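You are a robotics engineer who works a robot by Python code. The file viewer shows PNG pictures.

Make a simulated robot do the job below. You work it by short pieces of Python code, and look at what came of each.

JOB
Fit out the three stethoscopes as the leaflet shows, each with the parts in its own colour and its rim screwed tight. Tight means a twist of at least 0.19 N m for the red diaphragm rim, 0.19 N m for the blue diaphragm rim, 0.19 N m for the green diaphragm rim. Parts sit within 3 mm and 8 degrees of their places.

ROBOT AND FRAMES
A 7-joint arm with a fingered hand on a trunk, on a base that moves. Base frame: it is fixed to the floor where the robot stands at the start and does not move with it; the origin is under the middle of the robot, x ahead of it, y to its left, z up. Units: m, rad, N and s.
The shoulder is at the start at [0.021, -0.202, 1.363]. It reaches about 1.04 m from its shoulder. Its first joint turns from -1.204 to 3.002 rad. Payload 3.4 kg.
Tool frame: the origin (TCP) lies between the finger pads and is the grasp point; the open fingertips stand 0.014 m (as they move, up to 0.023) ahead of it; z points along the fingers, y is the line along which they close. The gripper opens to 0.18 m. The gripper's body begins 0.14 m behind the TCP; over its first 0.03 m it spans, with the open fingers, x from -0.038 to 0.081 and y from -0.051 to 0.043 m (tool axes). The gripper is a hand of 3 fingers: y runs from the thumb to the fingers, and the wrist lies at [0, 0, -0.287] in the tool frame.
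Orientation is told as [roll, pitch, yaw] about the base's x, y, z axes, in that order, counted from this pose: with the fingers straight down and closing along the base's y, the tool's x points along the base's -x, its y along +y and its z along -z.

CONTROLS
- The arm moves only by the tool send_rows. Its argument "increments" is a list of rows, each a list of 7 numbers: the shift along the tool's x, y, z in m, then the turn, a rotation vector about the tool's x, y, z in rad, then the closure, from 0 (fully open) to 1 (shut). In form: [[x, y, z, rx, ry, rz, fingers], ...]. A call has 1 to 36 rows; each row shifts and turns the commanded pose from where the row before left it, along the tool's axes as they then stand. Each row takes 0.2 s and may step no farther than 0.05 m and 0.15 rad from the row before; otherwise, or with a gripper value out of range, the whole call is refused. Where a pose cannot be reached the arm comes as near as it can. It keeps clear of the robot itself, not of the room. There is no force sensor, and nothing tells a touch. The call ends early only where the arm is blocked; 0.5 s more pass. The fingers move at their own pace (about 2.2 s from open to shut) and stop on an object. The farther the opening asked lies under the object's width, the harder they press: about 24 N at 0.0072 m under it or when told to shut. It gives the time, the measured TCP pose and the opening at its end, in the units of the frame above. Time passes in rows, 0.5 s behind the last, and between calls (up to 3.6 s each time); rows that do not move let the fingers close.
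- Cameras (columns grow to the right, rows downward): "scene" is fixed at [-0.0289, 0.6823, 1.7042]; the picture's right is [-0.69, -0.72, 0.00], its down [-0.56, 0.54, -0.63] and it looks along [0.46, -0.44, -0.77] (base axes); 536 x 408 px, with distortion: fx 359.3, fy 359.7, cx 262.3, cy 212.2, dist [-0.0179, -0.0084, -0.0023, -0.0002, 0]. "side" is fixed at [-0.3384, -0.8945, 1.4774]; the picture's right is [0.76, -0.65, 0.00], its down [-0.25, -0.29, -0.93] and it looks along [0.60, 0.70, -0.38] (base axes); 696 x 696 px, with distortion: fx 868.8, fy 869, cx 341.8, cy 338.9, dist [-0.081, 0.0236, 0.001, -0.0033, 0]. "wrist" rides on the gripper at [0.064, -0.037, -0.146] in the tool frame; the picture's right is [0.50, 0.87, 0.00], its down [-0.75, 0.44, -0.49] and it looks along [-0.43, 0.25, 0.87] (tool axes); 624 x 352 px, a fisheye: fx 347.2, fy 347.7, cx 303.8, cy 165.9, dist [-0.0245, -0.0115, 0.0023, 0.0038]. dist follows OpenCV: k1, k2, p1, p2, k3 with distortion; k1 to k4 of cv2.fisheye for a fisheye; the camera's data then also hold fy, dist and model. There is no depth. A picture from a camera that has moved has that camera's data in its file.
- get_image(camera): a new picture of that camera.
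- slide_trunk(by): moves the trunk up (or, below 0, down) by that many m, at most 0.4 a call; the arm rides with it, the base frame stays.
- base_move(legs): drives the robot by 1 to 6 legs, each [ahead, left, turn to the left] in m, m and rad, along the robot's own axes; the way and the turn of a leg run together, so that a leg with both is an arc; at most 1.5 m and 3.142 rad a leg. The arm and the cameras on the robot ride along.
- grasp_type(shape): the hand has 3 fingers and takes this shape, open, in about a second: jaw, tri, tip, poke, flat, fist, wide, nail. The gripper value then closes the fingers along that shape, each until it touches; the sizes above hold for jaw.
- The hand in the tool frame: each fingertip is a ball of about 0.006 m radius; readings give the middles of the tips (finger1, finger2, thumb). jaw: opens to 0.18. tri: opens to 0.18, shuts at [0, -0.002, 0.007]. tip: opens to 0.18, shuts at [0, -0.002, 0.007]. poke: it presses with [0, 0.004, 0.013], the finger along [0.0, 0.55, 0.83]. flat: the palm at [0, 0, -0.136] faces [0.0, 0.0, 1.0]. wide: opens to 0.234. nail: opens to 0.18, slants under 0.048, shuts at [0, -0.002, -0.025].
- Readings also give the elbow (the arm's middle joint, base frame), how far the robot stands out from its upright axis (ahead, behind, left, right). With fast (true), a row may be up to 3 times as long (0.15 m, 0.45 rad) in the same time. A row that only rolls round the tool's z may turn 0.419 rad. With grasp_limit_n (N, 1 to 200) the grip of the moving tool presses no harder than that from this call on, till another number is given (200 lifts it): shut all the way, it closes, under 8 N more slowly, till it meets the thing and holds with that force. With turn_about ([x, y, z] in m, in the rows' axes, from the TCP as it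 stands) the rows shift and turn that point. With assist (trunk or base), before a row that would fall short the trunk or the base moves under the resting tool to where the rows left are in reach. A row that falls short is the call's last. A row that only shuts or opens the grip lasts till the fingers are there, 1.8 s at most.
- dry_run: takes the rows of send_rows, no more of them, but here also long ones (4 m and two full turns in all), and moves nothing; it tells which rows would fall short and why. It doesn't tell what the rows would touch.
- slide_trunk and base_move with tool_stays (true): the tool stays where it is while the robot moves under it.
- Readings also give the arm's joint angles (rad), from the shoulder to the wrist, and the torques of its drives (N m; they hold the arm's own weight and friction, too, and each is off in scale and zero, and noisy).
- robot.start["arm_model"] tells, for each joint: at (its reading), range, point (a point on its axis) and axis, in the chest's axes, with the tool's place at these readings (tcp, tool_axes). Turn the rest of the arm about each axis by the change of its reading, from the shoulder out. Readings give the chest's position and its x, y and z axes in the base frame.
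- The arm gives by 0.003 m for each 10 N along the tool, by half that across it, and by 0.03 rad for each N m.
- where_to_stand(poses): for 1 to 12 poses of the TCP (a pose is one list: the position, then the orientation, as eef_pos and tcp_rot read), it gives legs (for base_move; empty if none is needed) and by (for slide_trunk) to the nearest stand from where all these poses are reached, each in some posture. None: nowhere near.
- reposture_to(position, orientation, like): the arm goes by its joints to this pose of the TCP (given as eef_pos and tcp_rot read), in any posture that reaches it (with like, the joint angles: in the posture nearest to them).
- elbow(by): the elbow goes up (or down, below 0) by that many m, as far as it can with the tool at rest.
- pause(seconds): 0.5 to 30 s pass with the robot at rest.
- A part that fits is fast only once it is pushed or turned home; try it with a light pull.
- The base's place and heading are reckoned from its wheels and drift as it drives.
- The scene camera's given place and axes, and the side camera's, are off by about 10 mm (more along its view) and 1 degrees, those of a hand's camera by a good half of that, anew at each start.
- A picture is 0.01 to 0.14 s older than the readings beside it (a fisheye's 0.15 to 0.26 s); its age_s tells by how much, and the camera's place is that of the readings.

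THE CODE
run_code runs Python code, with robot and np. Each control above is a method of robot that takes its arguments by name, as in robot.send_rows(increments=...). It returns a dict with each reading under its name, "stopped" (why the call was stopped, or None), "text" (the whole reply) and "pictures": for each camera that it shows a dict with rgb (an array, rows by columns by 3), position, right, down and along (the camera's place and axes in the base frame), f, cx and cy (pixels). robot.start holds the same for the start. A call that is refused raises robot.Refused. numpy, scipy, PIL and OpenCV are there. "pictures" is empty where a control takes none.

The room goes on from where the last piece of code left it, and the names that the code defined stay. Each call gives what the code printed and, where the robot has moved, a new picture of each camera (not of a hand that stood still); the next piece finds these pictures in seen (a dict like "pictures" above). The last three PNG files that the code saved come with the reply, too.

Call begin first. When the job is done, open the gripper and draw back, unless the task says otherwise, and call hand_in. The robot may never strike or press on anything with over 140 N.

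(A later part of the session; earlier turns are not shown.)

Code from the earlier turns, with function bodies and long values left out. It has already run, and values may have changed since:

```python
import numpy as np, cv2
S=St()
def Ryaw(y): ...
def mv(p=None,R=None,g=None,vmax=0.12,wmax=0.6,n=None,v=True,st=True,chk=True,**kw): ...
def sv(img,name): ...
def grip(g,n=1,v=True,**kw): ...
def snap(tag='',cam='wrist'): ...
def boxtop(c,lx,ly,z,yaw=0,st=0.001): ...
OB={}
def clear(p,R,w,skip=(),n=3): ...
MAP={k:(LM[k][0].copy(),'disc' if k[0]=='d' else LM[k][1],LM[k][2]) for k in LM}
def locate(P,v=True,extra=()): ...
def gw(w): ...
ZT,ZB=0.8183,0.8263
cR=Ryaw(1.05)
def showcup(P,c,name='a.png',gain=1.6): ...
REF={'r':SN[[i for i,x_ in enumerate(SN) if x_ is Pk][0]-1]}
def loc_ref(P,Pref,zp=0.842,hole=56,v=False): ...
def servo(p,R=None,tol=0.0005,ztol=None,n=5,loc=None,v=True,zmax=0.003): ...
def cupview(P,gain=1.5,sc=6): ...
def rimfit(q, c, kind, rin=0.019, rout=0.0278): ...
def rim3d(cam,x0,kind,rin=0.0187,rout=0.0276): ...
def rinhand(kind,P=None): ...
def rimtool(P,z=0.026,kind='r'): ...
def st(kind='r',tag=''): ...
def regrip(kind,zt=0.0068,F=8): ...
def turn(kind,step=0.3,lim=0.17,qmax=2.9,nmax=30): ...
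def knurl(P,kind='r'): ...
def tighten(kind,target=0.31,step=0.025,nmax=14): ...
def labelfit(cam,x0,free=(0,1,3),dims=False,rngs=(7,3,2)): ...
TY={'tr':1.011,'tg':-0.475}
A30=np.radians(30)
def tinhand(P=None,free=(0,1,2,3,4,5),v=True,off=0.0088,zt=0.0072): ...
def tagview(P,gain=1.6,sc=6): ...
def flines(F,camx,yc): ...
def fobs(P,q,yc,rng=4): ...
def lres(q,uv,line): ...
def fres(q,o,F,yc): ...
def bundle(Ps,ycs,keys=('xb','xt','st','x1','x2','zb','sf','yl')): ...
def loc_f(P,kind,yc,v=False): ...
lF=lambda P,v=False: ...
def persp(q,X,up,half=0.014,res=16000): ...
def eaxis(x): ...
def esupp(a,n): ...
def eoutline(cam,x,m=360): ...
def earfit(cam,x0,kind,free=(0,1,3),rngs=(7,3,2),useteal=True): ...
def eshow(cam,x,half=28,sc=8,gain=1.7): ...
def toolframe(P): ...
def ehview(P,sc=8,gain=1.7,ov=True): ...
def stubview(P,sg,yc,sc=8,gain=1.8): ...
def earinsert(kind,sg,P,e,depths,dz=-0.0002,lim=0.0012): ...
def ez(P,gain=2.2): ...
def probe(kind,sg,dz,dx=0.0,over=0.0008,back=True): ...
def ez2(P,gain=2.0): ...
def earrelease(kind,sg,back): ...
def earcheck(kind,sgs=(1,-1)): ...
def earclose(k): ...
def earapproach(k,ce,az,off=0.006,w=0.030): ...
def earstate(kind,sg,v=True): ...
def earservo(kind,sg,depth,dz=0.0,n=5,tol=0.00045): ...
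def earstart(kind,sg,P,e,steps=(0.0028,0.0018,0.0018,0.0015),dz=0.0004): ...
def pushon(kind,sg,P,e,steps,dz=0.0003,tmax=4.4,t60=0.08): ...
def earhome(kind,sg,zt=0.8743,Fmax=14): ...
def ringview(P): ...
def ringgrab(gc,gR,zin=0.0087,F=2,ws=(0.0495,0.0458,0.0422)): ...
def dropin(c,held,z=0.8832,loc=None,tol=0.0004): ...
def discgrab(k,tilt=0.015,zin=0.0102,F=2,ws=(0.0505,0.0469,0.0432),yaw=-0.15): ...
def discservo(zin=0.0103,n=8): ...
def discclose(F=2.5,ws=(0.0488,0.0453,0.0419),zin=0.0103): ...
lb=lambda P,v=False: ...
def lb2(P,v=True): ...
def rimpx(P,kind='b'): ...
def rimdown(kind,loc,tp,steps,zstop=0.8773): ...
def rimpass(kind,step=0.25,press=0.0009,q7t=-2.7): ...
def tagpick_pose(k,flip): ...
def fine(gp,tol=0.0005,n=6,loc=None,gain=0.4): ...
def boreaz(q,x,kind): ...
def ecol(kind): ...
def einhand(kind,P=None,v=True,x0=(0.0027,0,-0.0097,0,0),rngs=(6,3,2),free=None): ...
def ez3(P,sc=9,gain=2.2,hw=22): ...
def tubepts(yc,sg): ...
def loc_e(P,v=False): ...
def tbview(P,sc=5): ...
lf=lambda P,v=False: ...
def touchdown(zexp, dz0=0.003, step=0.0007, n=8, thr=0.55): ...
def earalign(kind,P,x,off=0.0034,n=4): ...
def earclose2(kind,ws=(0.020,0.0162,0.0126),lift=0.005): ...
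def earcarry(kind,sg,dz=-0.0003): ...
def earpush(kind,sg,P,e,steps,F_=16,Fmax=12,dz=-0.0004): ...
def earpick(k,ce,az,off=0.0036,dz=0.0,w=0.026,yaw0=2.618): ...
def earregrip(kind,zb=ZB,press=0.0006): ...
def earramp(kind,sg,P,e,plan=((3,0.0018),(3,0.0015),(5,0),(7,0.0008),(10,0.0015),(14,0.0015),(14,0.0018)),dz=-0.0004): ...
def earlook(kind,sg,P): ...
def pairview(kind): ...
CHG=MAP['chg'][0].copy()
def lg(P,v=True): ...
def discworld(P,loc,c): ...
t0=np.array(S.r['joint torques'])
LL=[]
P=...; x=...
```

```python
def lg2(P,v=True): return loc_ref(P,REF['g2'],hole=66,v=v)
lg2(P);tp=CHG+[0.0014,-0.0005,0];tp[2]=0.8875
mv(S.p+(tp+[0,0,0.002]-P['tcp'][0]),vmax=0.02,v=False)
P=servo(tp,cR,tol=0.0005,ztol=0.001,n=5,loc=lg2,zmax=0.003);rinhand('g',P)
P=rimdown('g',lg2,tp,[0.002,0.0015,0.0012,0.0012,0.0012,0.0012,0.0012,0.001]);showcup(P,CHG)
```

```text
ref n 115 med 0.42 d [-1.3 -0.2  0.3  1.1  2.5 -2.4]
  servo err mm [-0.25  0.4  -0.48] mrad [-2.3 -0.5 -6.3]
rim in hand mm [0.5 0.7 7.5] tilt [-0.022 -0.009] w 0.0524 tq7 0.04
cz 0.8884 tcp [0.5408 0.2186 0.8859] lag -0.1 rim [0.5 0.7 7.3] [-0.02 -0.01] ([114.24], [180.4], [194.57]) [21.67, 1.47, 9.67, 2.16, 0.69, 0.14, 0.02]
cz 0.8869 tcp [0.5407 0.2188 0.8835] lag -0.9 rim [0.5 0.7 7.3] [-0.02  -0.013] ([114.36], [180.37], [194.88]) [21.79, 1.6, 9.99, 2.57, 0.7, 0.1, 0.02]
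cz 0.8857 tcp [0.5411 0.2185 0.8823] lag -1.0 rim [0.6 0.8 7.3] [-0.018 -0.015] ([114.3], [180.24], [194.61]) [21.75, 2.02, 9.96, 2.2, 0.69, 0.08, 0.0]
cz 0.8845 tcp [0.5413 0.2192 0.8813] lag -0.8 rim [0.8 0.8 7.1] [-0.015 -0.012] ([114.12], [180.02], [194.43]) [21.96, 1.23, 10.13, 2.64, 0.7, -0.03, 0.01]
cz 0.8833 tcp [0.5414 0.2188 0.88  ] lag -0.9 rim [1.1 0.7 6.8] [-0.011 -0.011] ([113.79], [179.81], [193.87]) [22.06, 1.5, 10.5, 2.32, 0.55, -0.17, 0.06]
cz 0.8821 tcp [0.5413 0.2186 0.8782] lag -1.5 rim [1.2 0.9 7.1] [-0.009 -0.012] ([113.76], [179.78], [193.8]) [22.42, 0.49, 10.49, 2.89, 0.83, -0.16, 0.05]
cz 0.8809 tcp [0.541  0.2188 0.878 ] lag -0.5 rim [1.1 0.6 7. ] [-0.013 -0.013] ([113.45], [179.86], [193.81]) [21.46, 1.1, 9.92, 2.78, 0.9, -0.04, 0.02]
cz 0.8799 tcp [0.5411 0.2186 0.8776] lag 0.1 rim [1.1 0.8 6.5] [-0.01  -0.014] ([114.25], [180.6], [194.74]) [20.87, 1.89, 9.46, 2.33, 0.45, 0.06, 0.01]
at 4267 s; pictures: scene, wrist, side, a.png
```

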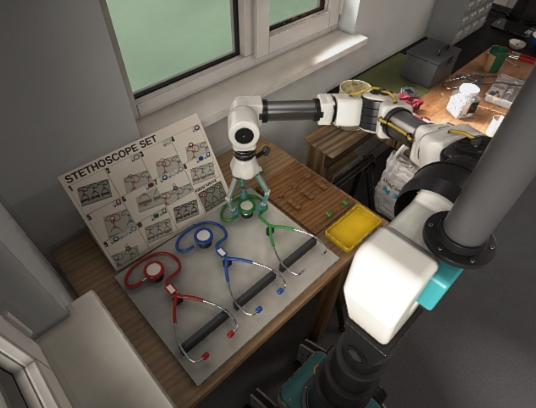

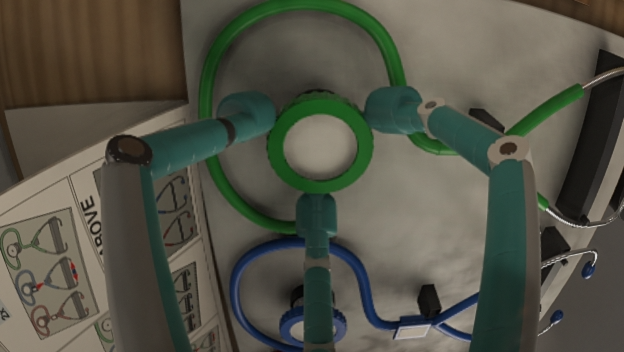

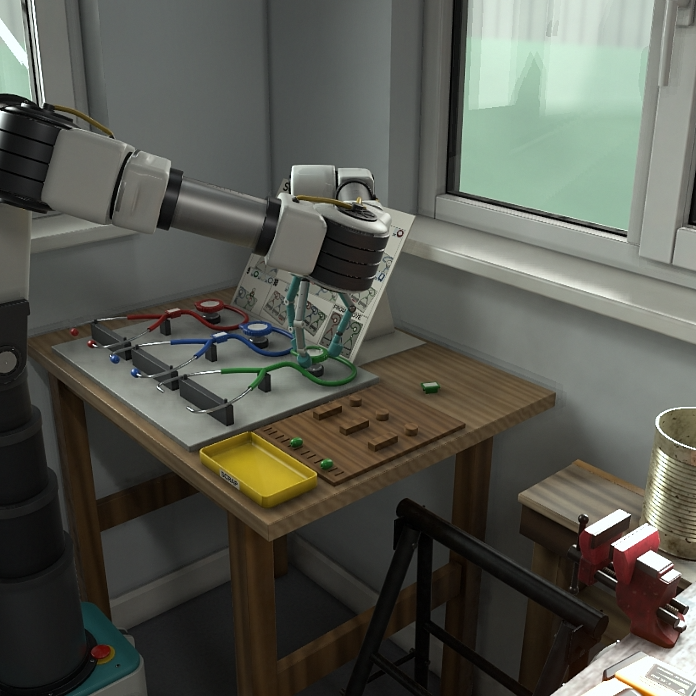

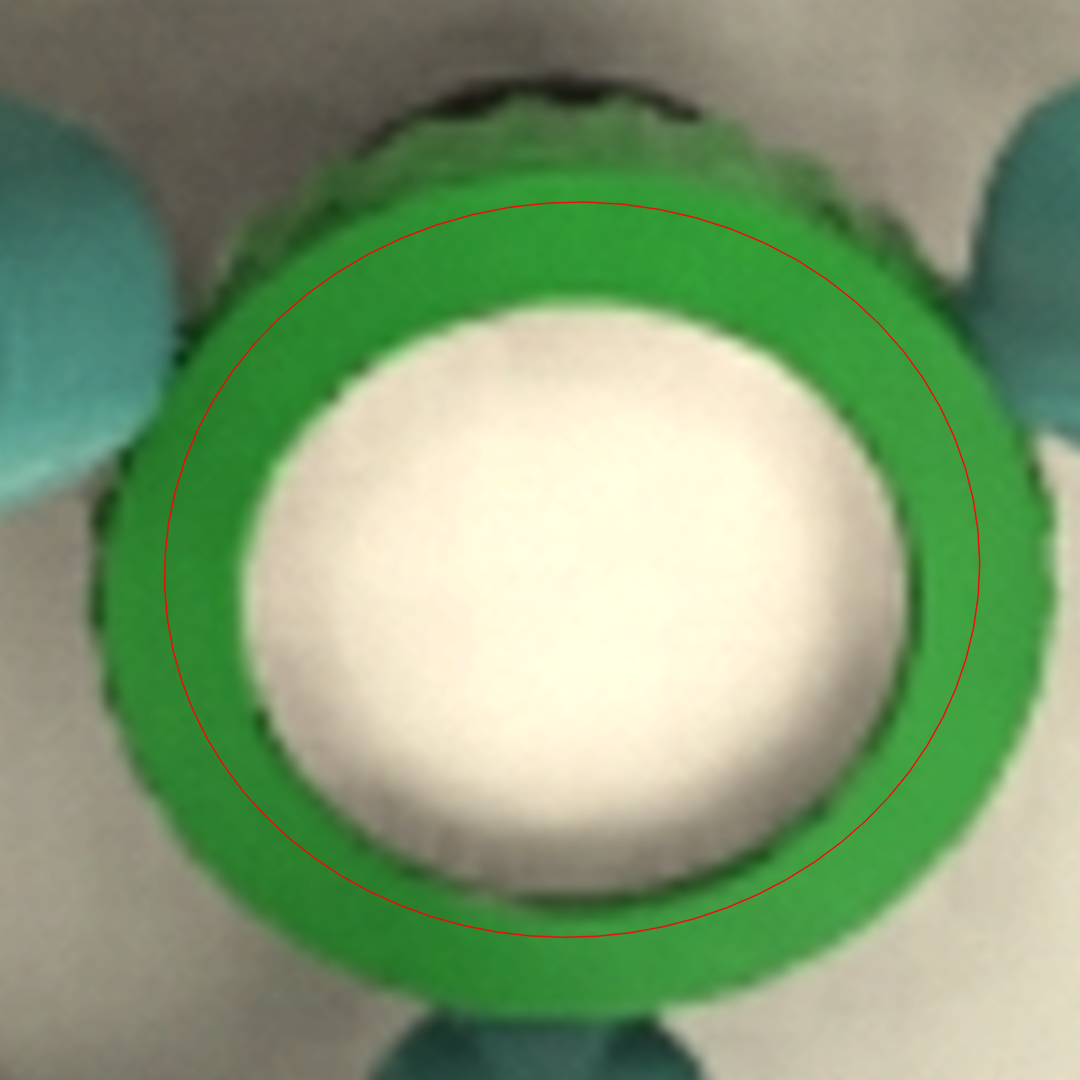

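```python
mv(S.p-[0.0002,0,0.0005],n=3,v=False)
LL,t7=turn('g',step=0.25,lim=0.16);st('g')
if t7<0.16: LL,t7=rimpass('g',step=0.3)
```

```text
[(1.665, 0.06), (1.911, 0.02), (2.164, 0.0), (2.405, 0.07), (2.648, 0.09), (2.89, 0.07)]
 cz 0.8792 ez 0.8769 yaw -0.446 rim [ 1.7 -0.2  5.9] w 0.053 q7 2.89 tq [21.15, 1.35, 9.28, 2.73, 0.24, -0.77, 0.07]
open cz 0.8792 ez 0.8761 yaw -0.441 rim [ 2.2 -0.9  5.3] w 0.0678 q7 2.887 tq [21.33, 2.58, 9.92, 2.97, 0.7, 0.14, 0.07]
 rim off [-1.3 -0.1 -1. ]
 rim off [-0.2  0.2 -0.8]
g 0.7333333333333334 w 0.0535 [[0.0273, 0.016, 0.0069], [-0.0277, 0.016, 0.0071], [-0.0005, -0.0322, 0.0067]]
 cz 0.8801 ez 0.8778 yaw -1.136 rim [ 0.5 -0.3  6.6] w 0.0535 q7 -2.632 tq [22.78, 1.89, 10.68, 1.21, 0.42, 0.06, -0.01]
[(-2.34, 0.1), (-2.046, 0.06), (-1.747, 0.02), (-1.447, 0.12), (-1.147, 0.09), (-0.852, 0.06), (-0.557, 0.08), (-0.26, 0.09), (0.04, 0.04), (0.332, 0.04), (0.628, 0.05), (0.922, 0.1), (1.216, 0.03), (1.518, 0.06), (1.808, 0.06), (2.105, 0.06), (2.398, 0.05), (2.693, 0.09)]
 cz 0.8785 ez 0.8761 yaw -0.248 rim [ 0.9 -0.3  5.8] w 0.0532 q7 2.693 tq [22.57, 2.49, 10.46, 2.87, 0.5, 0.1, 0.09]
at 4370 s; pictures: scene, wrist, side, a.png
```

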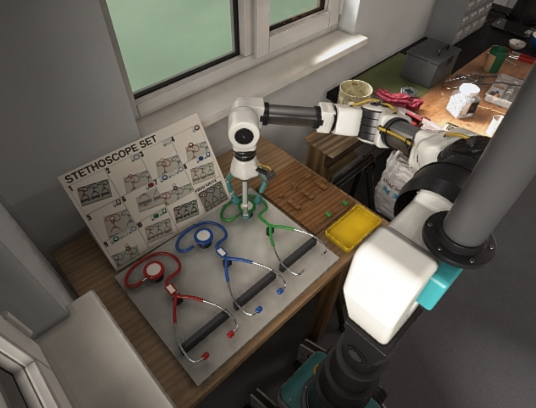

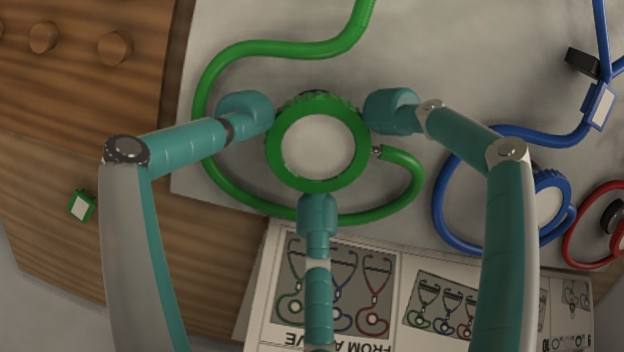

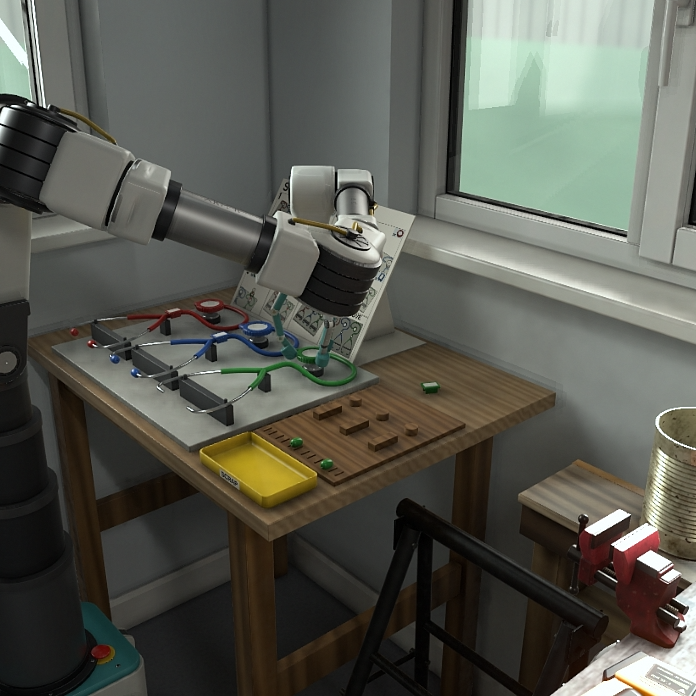

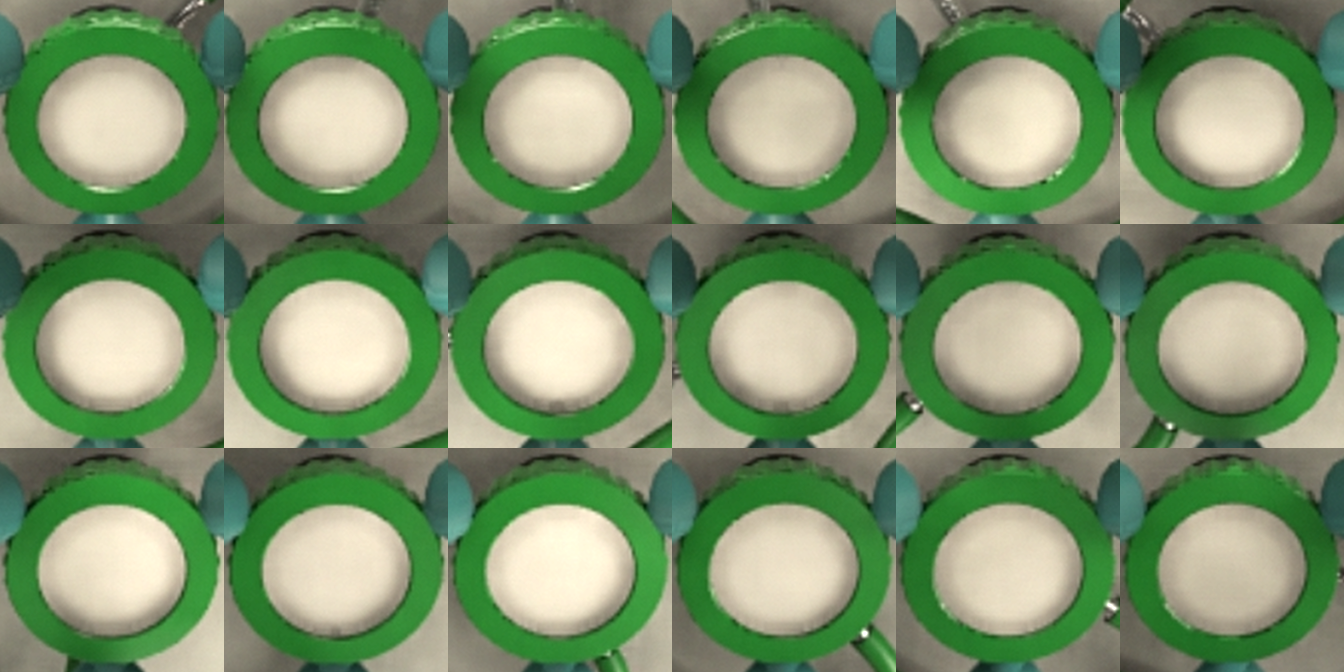

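```python
LL,t7=rimpass('g',step=0.3,press=0.0005,q7t=-1.2)
if t7<0.16: LL,t7=rimpass('g',step=0.15,press=0.0,q7t=-1.6)
```

```text
open cz 0.8785 ez 0.8765 yaw -0.251 rim [ 0.4 -0.4  6.6] w 0.068 q7 2.695 tq [21.41, 2.06, 9.86, 3.38, 0.66, 0.1, 0.05]
 rim off [-0.5  1.3 -1.1]
 rim off [ 0.3  0.8 -0.3]
g 0.7333333333333334 w 0.0531 [[0.0278, 0.0158, 0.0064], [-0.0277, 0.0158, 0.0074], [0.0004, -0.0327, 0.007]]
 cz 0.8792 ez 0.877 yaw -2.63 rim [ 0.8 -0.5  7. ] w 0.0531 q7 -1.148 tq [22.16, 1.28, 10.16, 1.48, 0.53, 0.04, 0.03]
[(-0.855, 0.06), (-0.56, 0.03), (-0.258, -0.01), (0.04, -0.02), (0.325, 0.07), (0.627, 0.04), (0.92, 0.08), (1.215, 0.03), (1.508, 0.06), (1.801, 0.1), (2.093, 0.03), (2.388, 0.05), (2.683, 0.06)]
 cz 0.8783 ez 0.8774 yaw -0.244 rim [ 0.9 -0.7  6.3] w 0.0543 q7 2.683 tq [20.97, 2.65, 9.22, 2.96, 0.57, 0.06, 0.06]
open cz 0.8783 ez 0.8773 yaw -0.246 rim [ 0.9 -0.7  6.4] w 0.0672 q7 2.683 tq [21.37, 1.99, 9.55, 3.36, 0.65, 0.11, 0.03]
 rim off [ 0.   0.3 -1.7]
 rim off [-0.2  0.5 -0.5]
g 0.7333333333333334 w 0.0536 [[0.0277, 0.0161, 0.0069], [-0.0276, 0.0162, 0.0068], [-0.0001, -0.0317, 0.0073]]
 cz 0.8786 ez 0.8774 yaw -2.238 rim [ 0.2 -0.3  7. ] w 0.0536 q7 -1.545 tq [22.97, 2.14, 10.83, 1.6, 0.51, 0.12, 0.03]
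[(-1.395, 0.05), (-1.255, 0.03), (-1.101, 0.04), (-0.949, 0.07), (-0.803, 0.04), (-0.661, 0.06), (-0.503, 0.04), (-0.358, 0.08), (-0.206, 0.05), (-0.065, 0.16), (0.079, 0.27)]
 cz 0.8784 ez 0.8765 yaw 2.411 rim [1.  0.1 8. ] w 0.0521 q7 0.079 tq [20.84, 0.43, 9.94, 2.34, 1.08, -0.1, 0.27]
at 4498 s; pictures: scene, wrist, side, a.png
```

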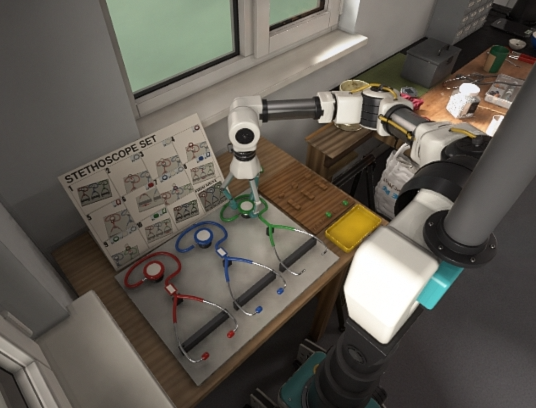

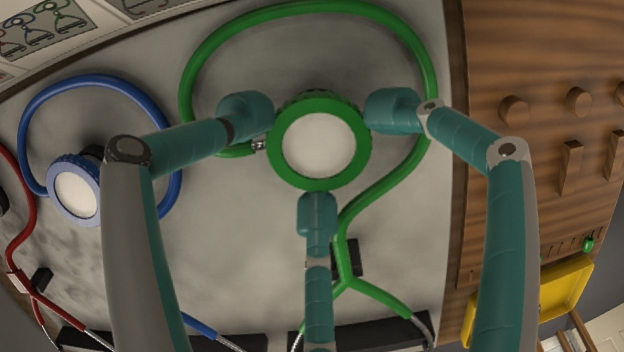

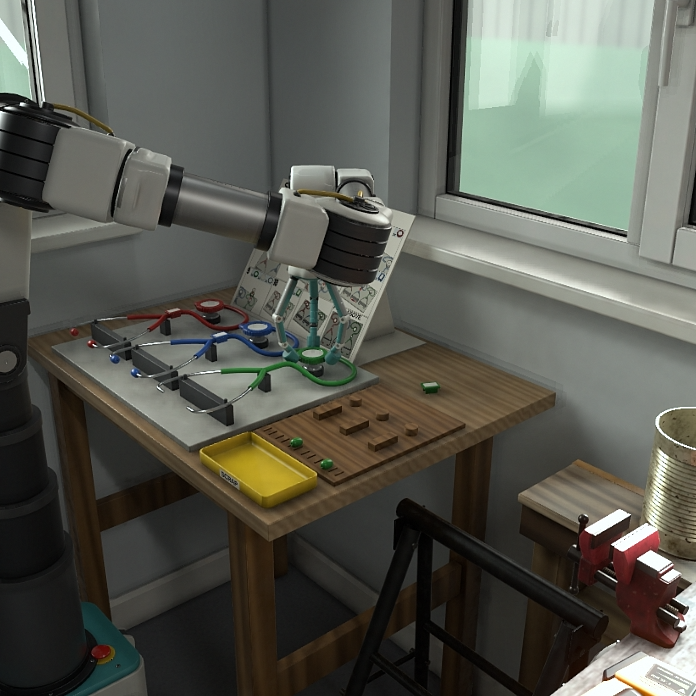

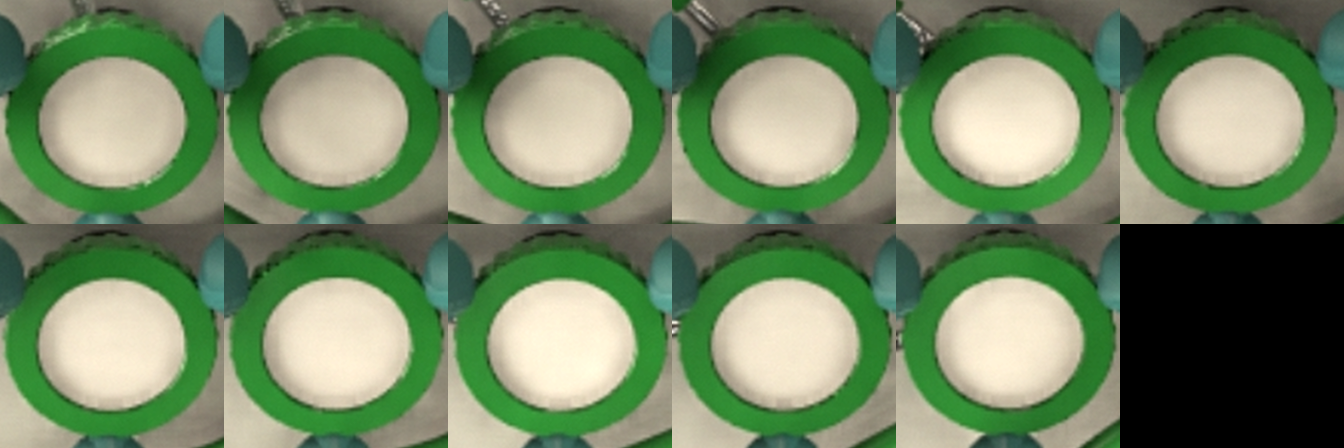

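```python
LL,T7=tighten('g',target=0.31);st('g')
T=[]
for i in range(4): S.r=robot.pause(seconds=0.5);T.append(S.r['joint torques'][6])
print(T);sv(np.vstack([knurl(p_,'g') for p_ in LL]),'a.png')
```

```text
q7 0.11 yaw 2.381 t7 0.27 w 0.0527 [ 0.514  2.595 -1.564]
 q7 0.136 yaw 2.353 t7 0.27 w 0.0523 [ 0.514  2.595 -1.587]
 q7 0.159 yaw 2.328 t7 0.18 w 0.0526 [ 0.477  2.662 -1.568]
 q7 0.178 yaw 2.305 t7 0.26 w 0.052 [ 0.517  2.619 -1.577]
 q7 0.206 yaw 2.283 t7 0.24 w 0.0523 [ 0.551  2.602 -1.577]
 q7 0.234 yaw 2.258 t7 0.25 w 0.0512 [ 0.53   2.586 -1.567]
 q7 0.26 yaw 2.228 t7 0.31 w 0.053 [ 0.525  2.586 -1.571]
 q7 0.288 yaw 2.201 t7 0.21 w 0.0532 [ 0.506  2.619 -1.571]
 q7 0.311 yaw 2.176 t7 0.18 w 0.0528 [ 0.506  2.619 -1.567]
 q7 0.333 yaw 2.151 t7 0.24 w 0.0524 [ 0.504  2.636 -1.584]
 q7 0.36 yaw 2.123 t7 0.05 w 0.0514 [ 0.53   2.589 -1.584]
 q7 0.387 yaw 2.096 t7 0.14 w 0.0516 [ 0.538  2.566 -1.561]
 q7 0.414 yaw 2.071 t7 0.14 w 0.0519 [ 0.512  2.566 -1.561]
 q7 0.435 yaw 2.048 t7 0.08 w 0.0517 [ 0.512  2.566 -1.561]
 cz 0.8784 ez 0.88 yaw 2.048 rim [ 1.7 -0.1 10.7] w 0.0517 q7 0.435 tq [17.96, 1.33, 7.58, 1.33, 0.03, -0.52, 0.08]
[0.06, 0.12, 0.05, 0.11]
at 4545 s; pictures: scene, wrist, side, a.png
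```

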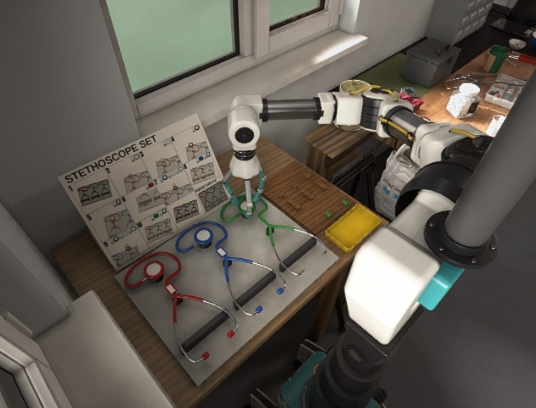

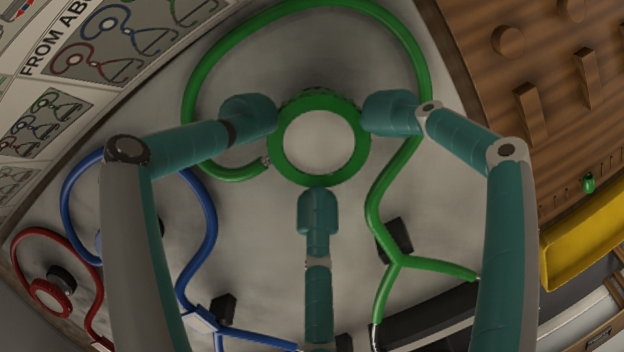

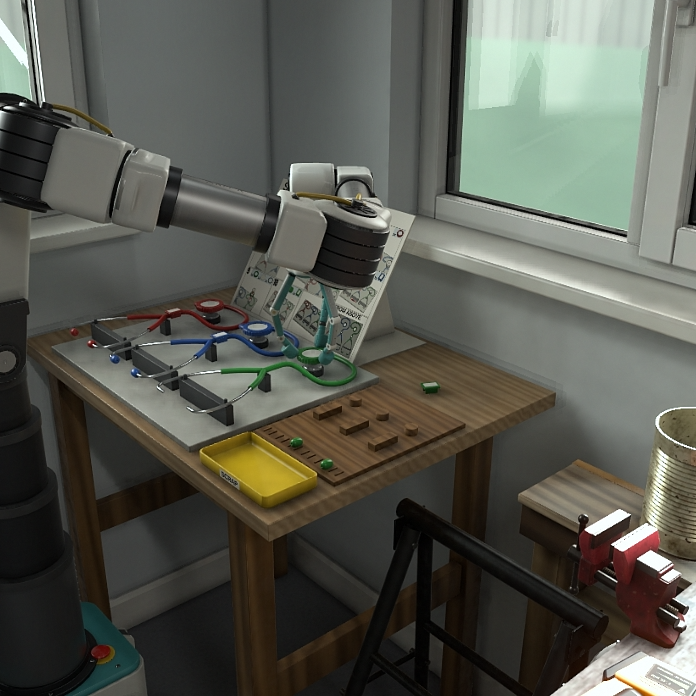

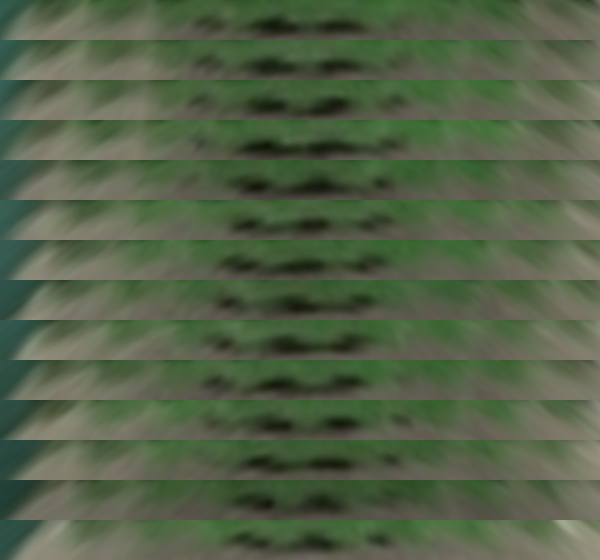

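```python
grip(gw(0.068),2,v=False);P=st('g','open')
mv(S.p+[0,0,0.018],vmax=0.04,v=False);P=regrip('g',zt=0.0052,F=9)
LL,T7=tighten('g',target=0.31,nmax=12);st('g')
T=[]
for i in range(4): S.r=robot.pause(seconds=0.5);T.append(S.r['joint torques'][6])
print(T);sv(np.vstack([knurl(p_,'g') for p_ in LL]),'a.png')
```

```text
open cz 0.8784 ez 0.8779 yaw 2.047 rim [1.7 0.4 8.1] w 0.069 q7 0.438 tq [21.26, 1.3, 9.76, 2.61, 0.67, 0.09, 0.03]
 rim off [ 0.3 -0.7 -2.2]
 rim off [ 0.2 -0.7 -0.4]
g 0.7333333333333334 w 0.0524 [[0.0284, 0.0155, 0.0068], [-0.0275, 0.0164, 0.0066], [-0.0004, -0.0325, 0.0071]]
 cz 0.8764 ez 0.8744 yaw 2.047 rim [0.7 0.1 5.2] w 0.0524 q7 0.435 tq [22.15, 1.94, 10.53, 2.79, 0.64, 0.02, 0.05]
 q7 0.459 yaw 2.023 t7 0.07 w 0.0524 [ 0.5    2.629 -1.583]
 q7 0.482 yaw 2.001 t7 0.23 w 0.0524 [ 0.5    2.602 -1.583]
 q7 0.501 yaw 1.982 t7 0.32 w 0.0524 [ 0.5    2.602 -1.583]
 q7 0.524 yaw 1.957 t7 0.27 w 0.0523 [ 0.5    2.615 -1.583]
 q7 0.546 yaw 1.933 t7 0.31 w 0.0523 [ 0.5    2.615 -1.583]
 q7 0.571 yaw 1.909 t7 0.36 w 0.0525 [ 0.5    2.615 -1.583]
 cz 0.8764 ez 0.8747 yaw 1.909 rim [ 1.  -0.2  5.4] w 0.0525 q7 0.571 tq [22.14, 0.31, 10.56, 3.04, 1.54, -0.02, 0.36]
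[0.39, 0.37, 0.33, 0.31]
at 4578 s; pictures: scene, wrist, side, a.png
```

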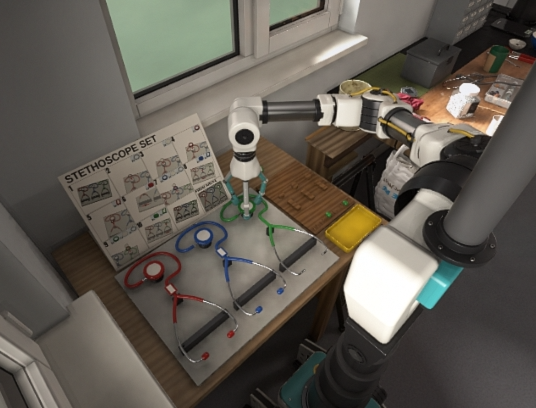

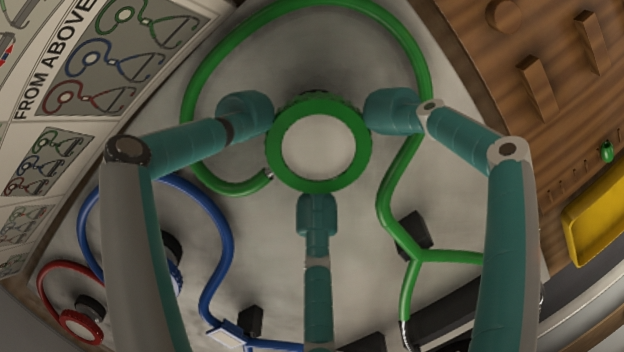

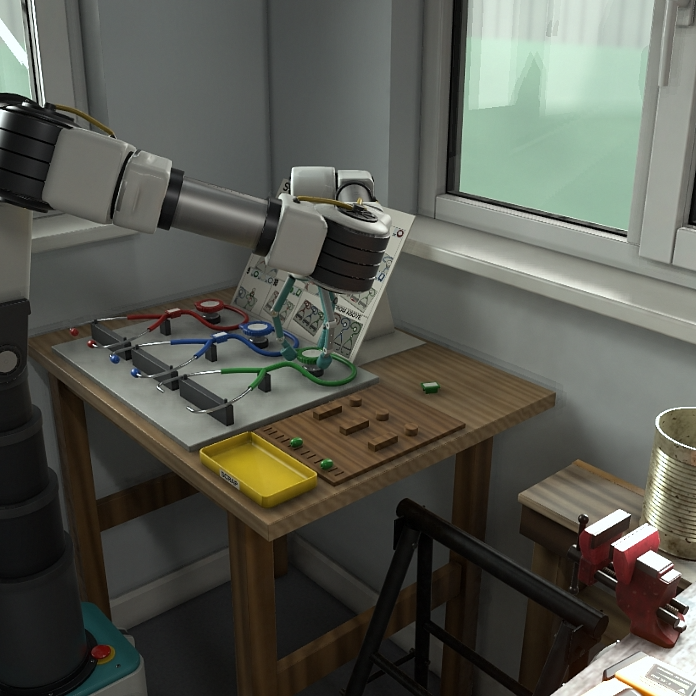

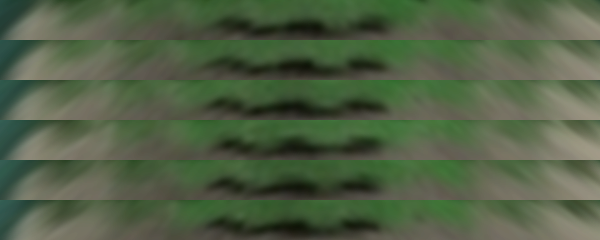

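```python
grip(gw(0.068),2,v=False);mv(S.p+[0,0,0.03],vmax=0.04,v=False);mv(S.p+[0,0,-0.008],cR,v=False)
P=snap();print(lg2(P)[0]);print('green rim',rim3d(P['q'],np.r_[CHG[:2],0.870,0,0],'g'),rimfit(P['q'],np.r_[CHG[:2],0.870],'g'));sv(cupview(P,1.5,6),'b.png')
MAP['rimg']=(np.r_[CHG[:2],0.870],'rim','g')
OB['board']=boxtop([0.593,0.04],0.04,0.14,ZB)
gp,gR=tagpick_pose('tg',1);print(gp,clear(gp,gR,0.036,n=3))
mv([S.p[0],S.p[1],0.915],vmax=0.05,v=False);mv([0.56,0.08,0.905],Ryaw(1.8),g=gw(0.036),v=False);mv([gp[0],gp[1],0.875],gR,vmax=0.08)
grip(gw(0.036),1,grasp_limit_n=3,v=False)
mv([gp[0],gp[1],0.863],vmax=0.04,v=False)
P=servo(gp+[0,0,0.018],gR,tol=0.0006,ztol=0.001,n=4,zmax=0.006);locate(P)
print(labelfit(P['q'],np.r_[MAP['tg'][0],TY['tg']]));sv(tagview(P),'a.png')
```

```text
ref n 115 med 0.4 d [-0.6  0.1 -0.5  0.9  1.9 -2.9]
[0.5394 0.2188 0.8982]
green rim [0.5392 0.2183 0.8696 0.0269 0.0087] (array([0.5391, 0.219 , 0.87  ]), array([0.0195, 0.0271]), [40, 50])
[0.656  0.052  0.8385] tg 4.8 board 5.4 gray 51.6
s5 t 4603.7 pos [0.6572 0.0521 0.8733] rpy [0.    0.001 2.141] err mm [ 1.2  0.1 -1.7] rot [-0.001 -0.001 -0.002] w 0.0365 q [ 1.23  0.73 -1.25  1.12 -1.85  1.52 -0.2 ]
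  servo err mm [-2.07 -0.03 -5.54] mrad [ 1.7 -0.1  2.1]
  servo err mm [0.07 0.35 0.25] mrad [0.8 0.1 2.7]
  loc {'tg': 0.0} d [ 0.3  0.1 -0.2  0.  -0.2  0.3]
(array([ 0.6638,  0.048 ,  0.8313, -0.466 ,  0.    ,  0.    ]), 68)
at 4611 s; pictures: scene, wrist, side, b.png, a.png
```

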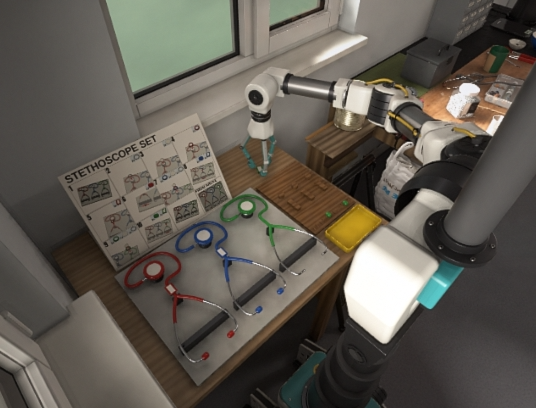

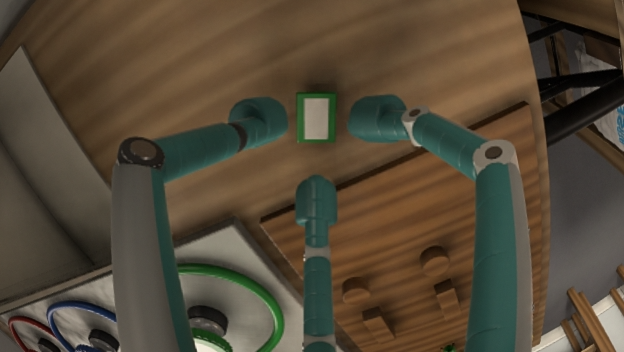

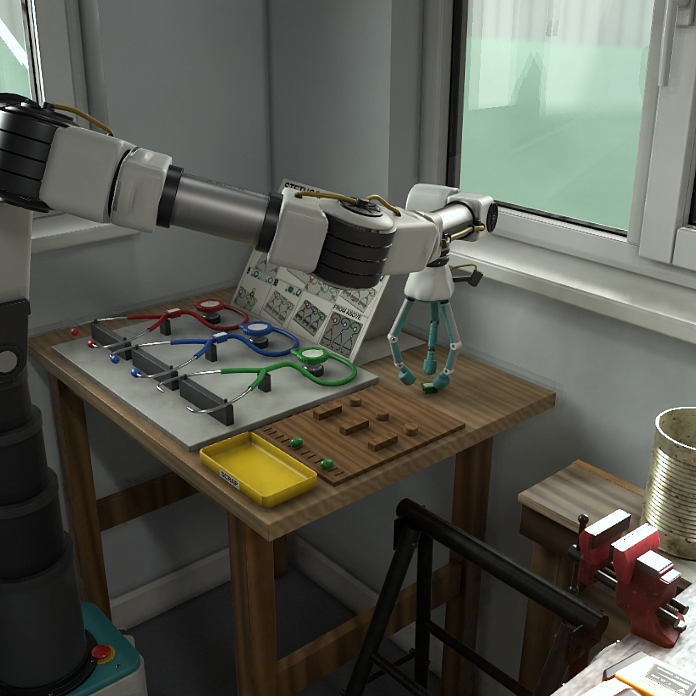

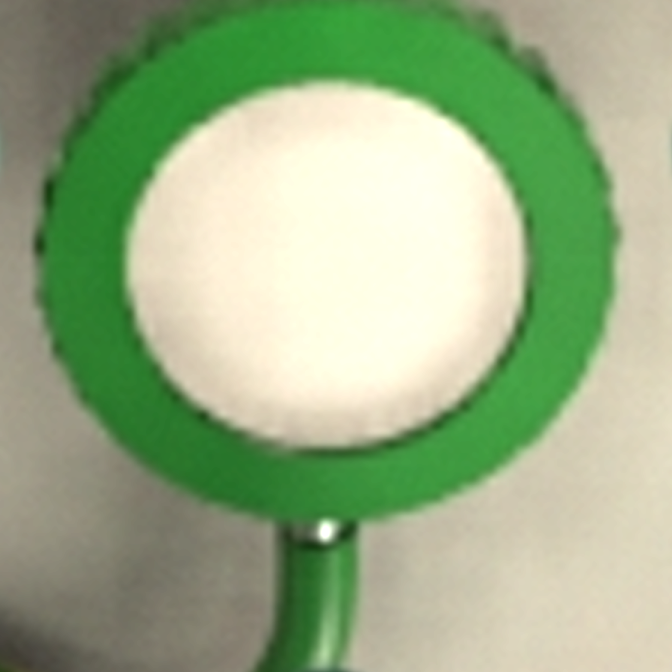

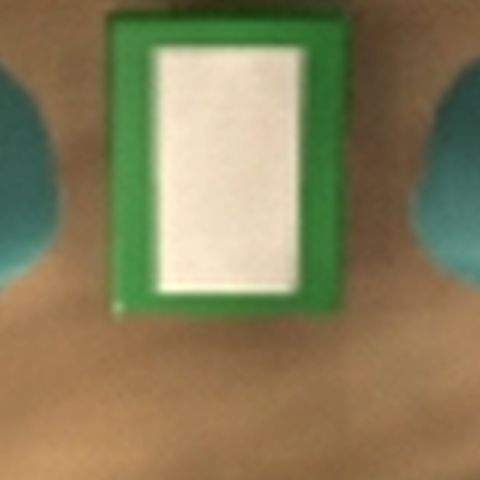

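```python
gp[2]+=0.0004
mv(S.p-[0,0,0.0172],vmax=0.02,v=False);P=snap();locate(P,False);P=fine(gp,tol=0.0005,n=7,gain=0.5)
P,x,x2=tinhand(P);LL=[P];print(P['tcp'][0],S.r['joint torques'])
if abs(x[0]*np.sin(A30)+x[1]*np.cos(A30))<0.0007 and 0.0045<x2[2]<0.0078:
    MAP.pop('tg');TY.pop('tg');OB.pop('tg')
    for w in [0.028,0.0245,0.0213]:
        grip(gw(w),2,v=False,grasp_limit_n=3);LL.append(tinhand()[0])
    mv(S.p+[0,0,0.004],n=5,v=False);LL.append(tinhand()[0]);print(S.r['eef_pos'])
    S.r=robot.pause(seconds=3);LL.append(tinhand()[0])
sv(np.hstack([tagview(p_,1.5,3) for p_ in LL]),'a.png')
```

```text
fine [-0.32 -0.58 -0.23]
  fine [ 0.2   0.48 -0.23]
  fine [ 0.22  0.52 -0.24]
  fine [-0.24 -0.73  0.12]
  fine [0.29 0.12 0.3 ]
tag in hand (along,across,z) [ 9.03 -0.25  7.2 ] yaw 0.003 | free [ 7.71 -0.14 10.34] [ 0.012  0.044 -0.058] 68 w 0.0365
[0.6557 0.0519 0.8386] [23.33, 3.32, 9.01, 1.89, 0.68, 0.1, 0.04]
at 4629 s; pictures: scene, wrist, side, a.png
```

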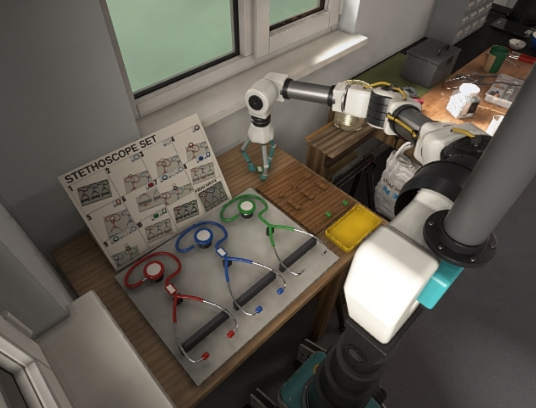

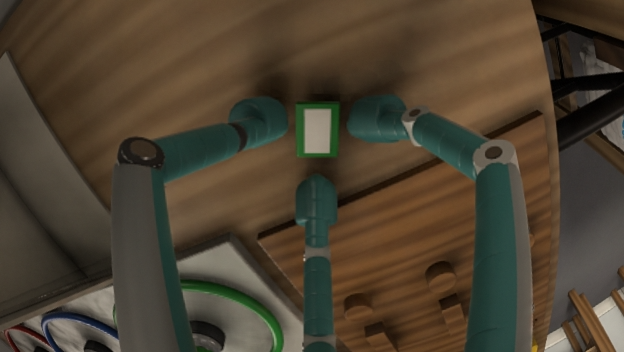

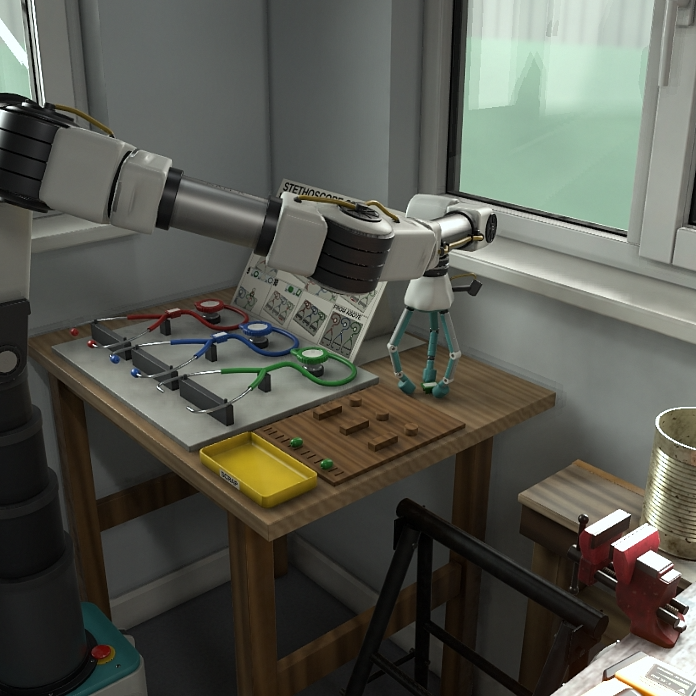

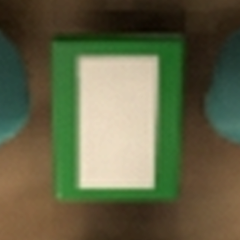

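```python
cz0=S.p[2];ez0=S.r['eef_pos'][2];print(cz0,ez0)
ok=touchdown(ZT+0.016,dz0=0.002,step=0.0008,n=8,thr=0.6);print(ok,S.p[2],S.r['eef_pos'])
Pt,x,x2=tinhand(zt=0.003);sv(tagview(Pt),'a.png')
```

```text
0.839981601246875 0.839
  cz 0.8365 ez 0.8353 [-0.14  0.02 -0.16  0.01 -0.01 -0.   -0.04]
  cz 0.8357 ez 0.8352 [-0.02 -0.05 -0.07  0.21  0.    0.02  0.02]
  cz 0.8349 ez 0.8353 [-1.54  0.57 -0.97 -0.56 -0.36  0.01 -0.05]
True 0.8348816012468753 [0.6557, 0.0527, 0.8353]
tag in hand (along,across,z) [8.56 0.19 3.  ] yaw 0.001 | free [8.49 0.2  3.14] [0.002 0.015 0.006] 68 w 0.0365
at 4646 s; pictures: scene, wrist, side, a.png
```

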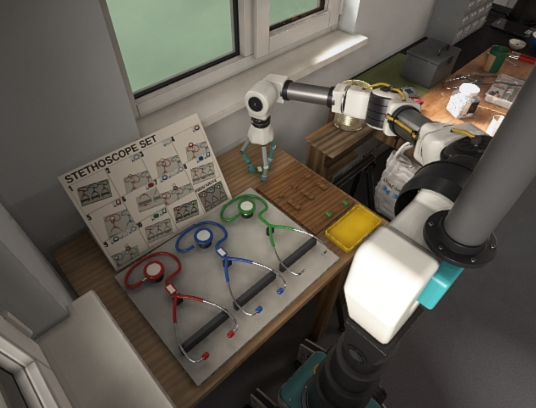

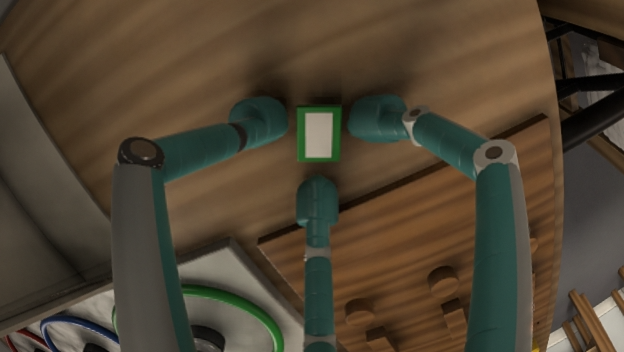

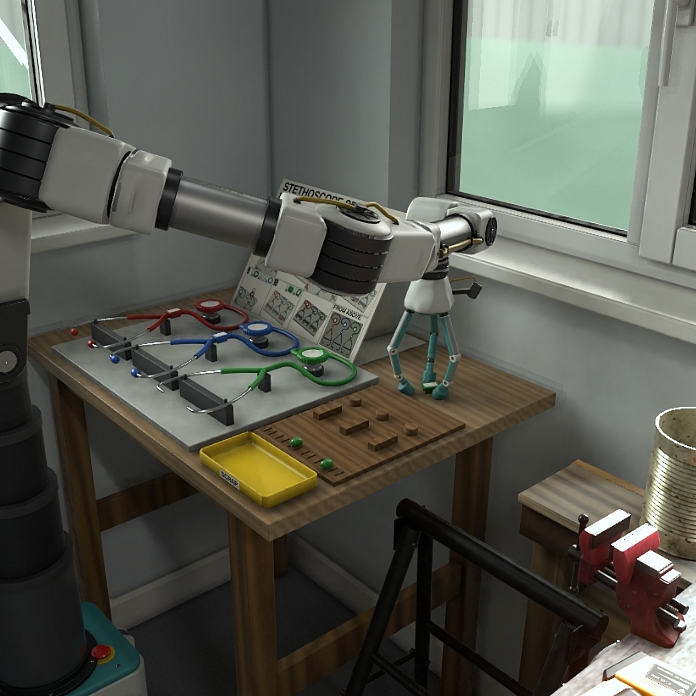

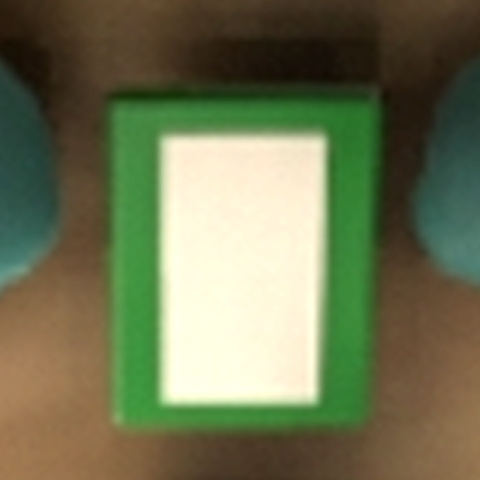

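```python
mv([S.p[0],S.p[1],cz0-0.0003],n=4,v=False);P=snap();locate(P,False);gp[2]=0.8384;P=fine(gp,tol=0.0005,n=7,gain=0.45)
P,x,x2=tinhand(P);LL=[P];print(P['tcp'][0],S.r['eef_pos'])
if abs(x[0]*np.sin(A30)+x[1]*np.cos(A30))<0.0007 and 0.8378<S.r['eef_pos'][2]<0.8398:
    MAP.pop('tg');TY.pop('tg');OB.pop('tg')
    for w in [0.028,0.0245,0.0213]:
        grip(gw(w),2,v=False,grasp_limit_n=3);LL.append(tinhand()[0])
    mv(S.p+[0,0,0.004],n=5,v=False);LL.append(tinhand()[0]);print(S.r['eef_pos'])
    S.r=robot.pause(seconds=3);LL.append(tinhand()[0])
sv(np.hstack([tagview(p_,1.5,3) for p_ in LL]),'a.png')
```

```text
tag in hand (along,across,z) [8.37 0.11 7.2 ] yaw -0.005 | free [8.2  0.12 7.61] [-0.007 -0.015 -0.01 ] 68 w 0.0364
[0.6562 0.052  0.838 ] [0.6554, 0.0516, 0.8383]
tag in hand (along,across,z) [ 7.7  -0.21  7.2 ] yaw 0.028 | free [ 6.77 -0.15  9.34] [ 0.029 -0.    -0.024] 68 w 0.028
tag in hand (along,across,z) [ 6.39 -0.3   7.2 ] yaw 0.054 | free [ 6.4  -0.28  7.22] [ 0.056  0.042 -0.016] 68 w 0.0258
tag in hand (along,across,z) [ 6.32 -0.23  7.2 ] yaw 0.046 | free [ 6.27 -0.21  7.31] [ 0.048  0.039 -0.   ] 68 w 0.0258
tag in hand (along,across,z) [ 6.66 -0.25  7.2 ] yaw 0.038 | free [ 6.13 -0.21  8.44] [ 0.038 -0.002 -0.039] 68 w 0.0251
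[0.6564, 0.0512, 0.8419]
tag in hand (along,across,z) [ 6.72 -0.2   7.2 ] yaw 0.033 | free [ 6.04 -0.15  8.77] [ 0.034  0.001 -0.043] 68 w 0.0247
at 4663 s; pictures: scene, wrist, side, a.png
```

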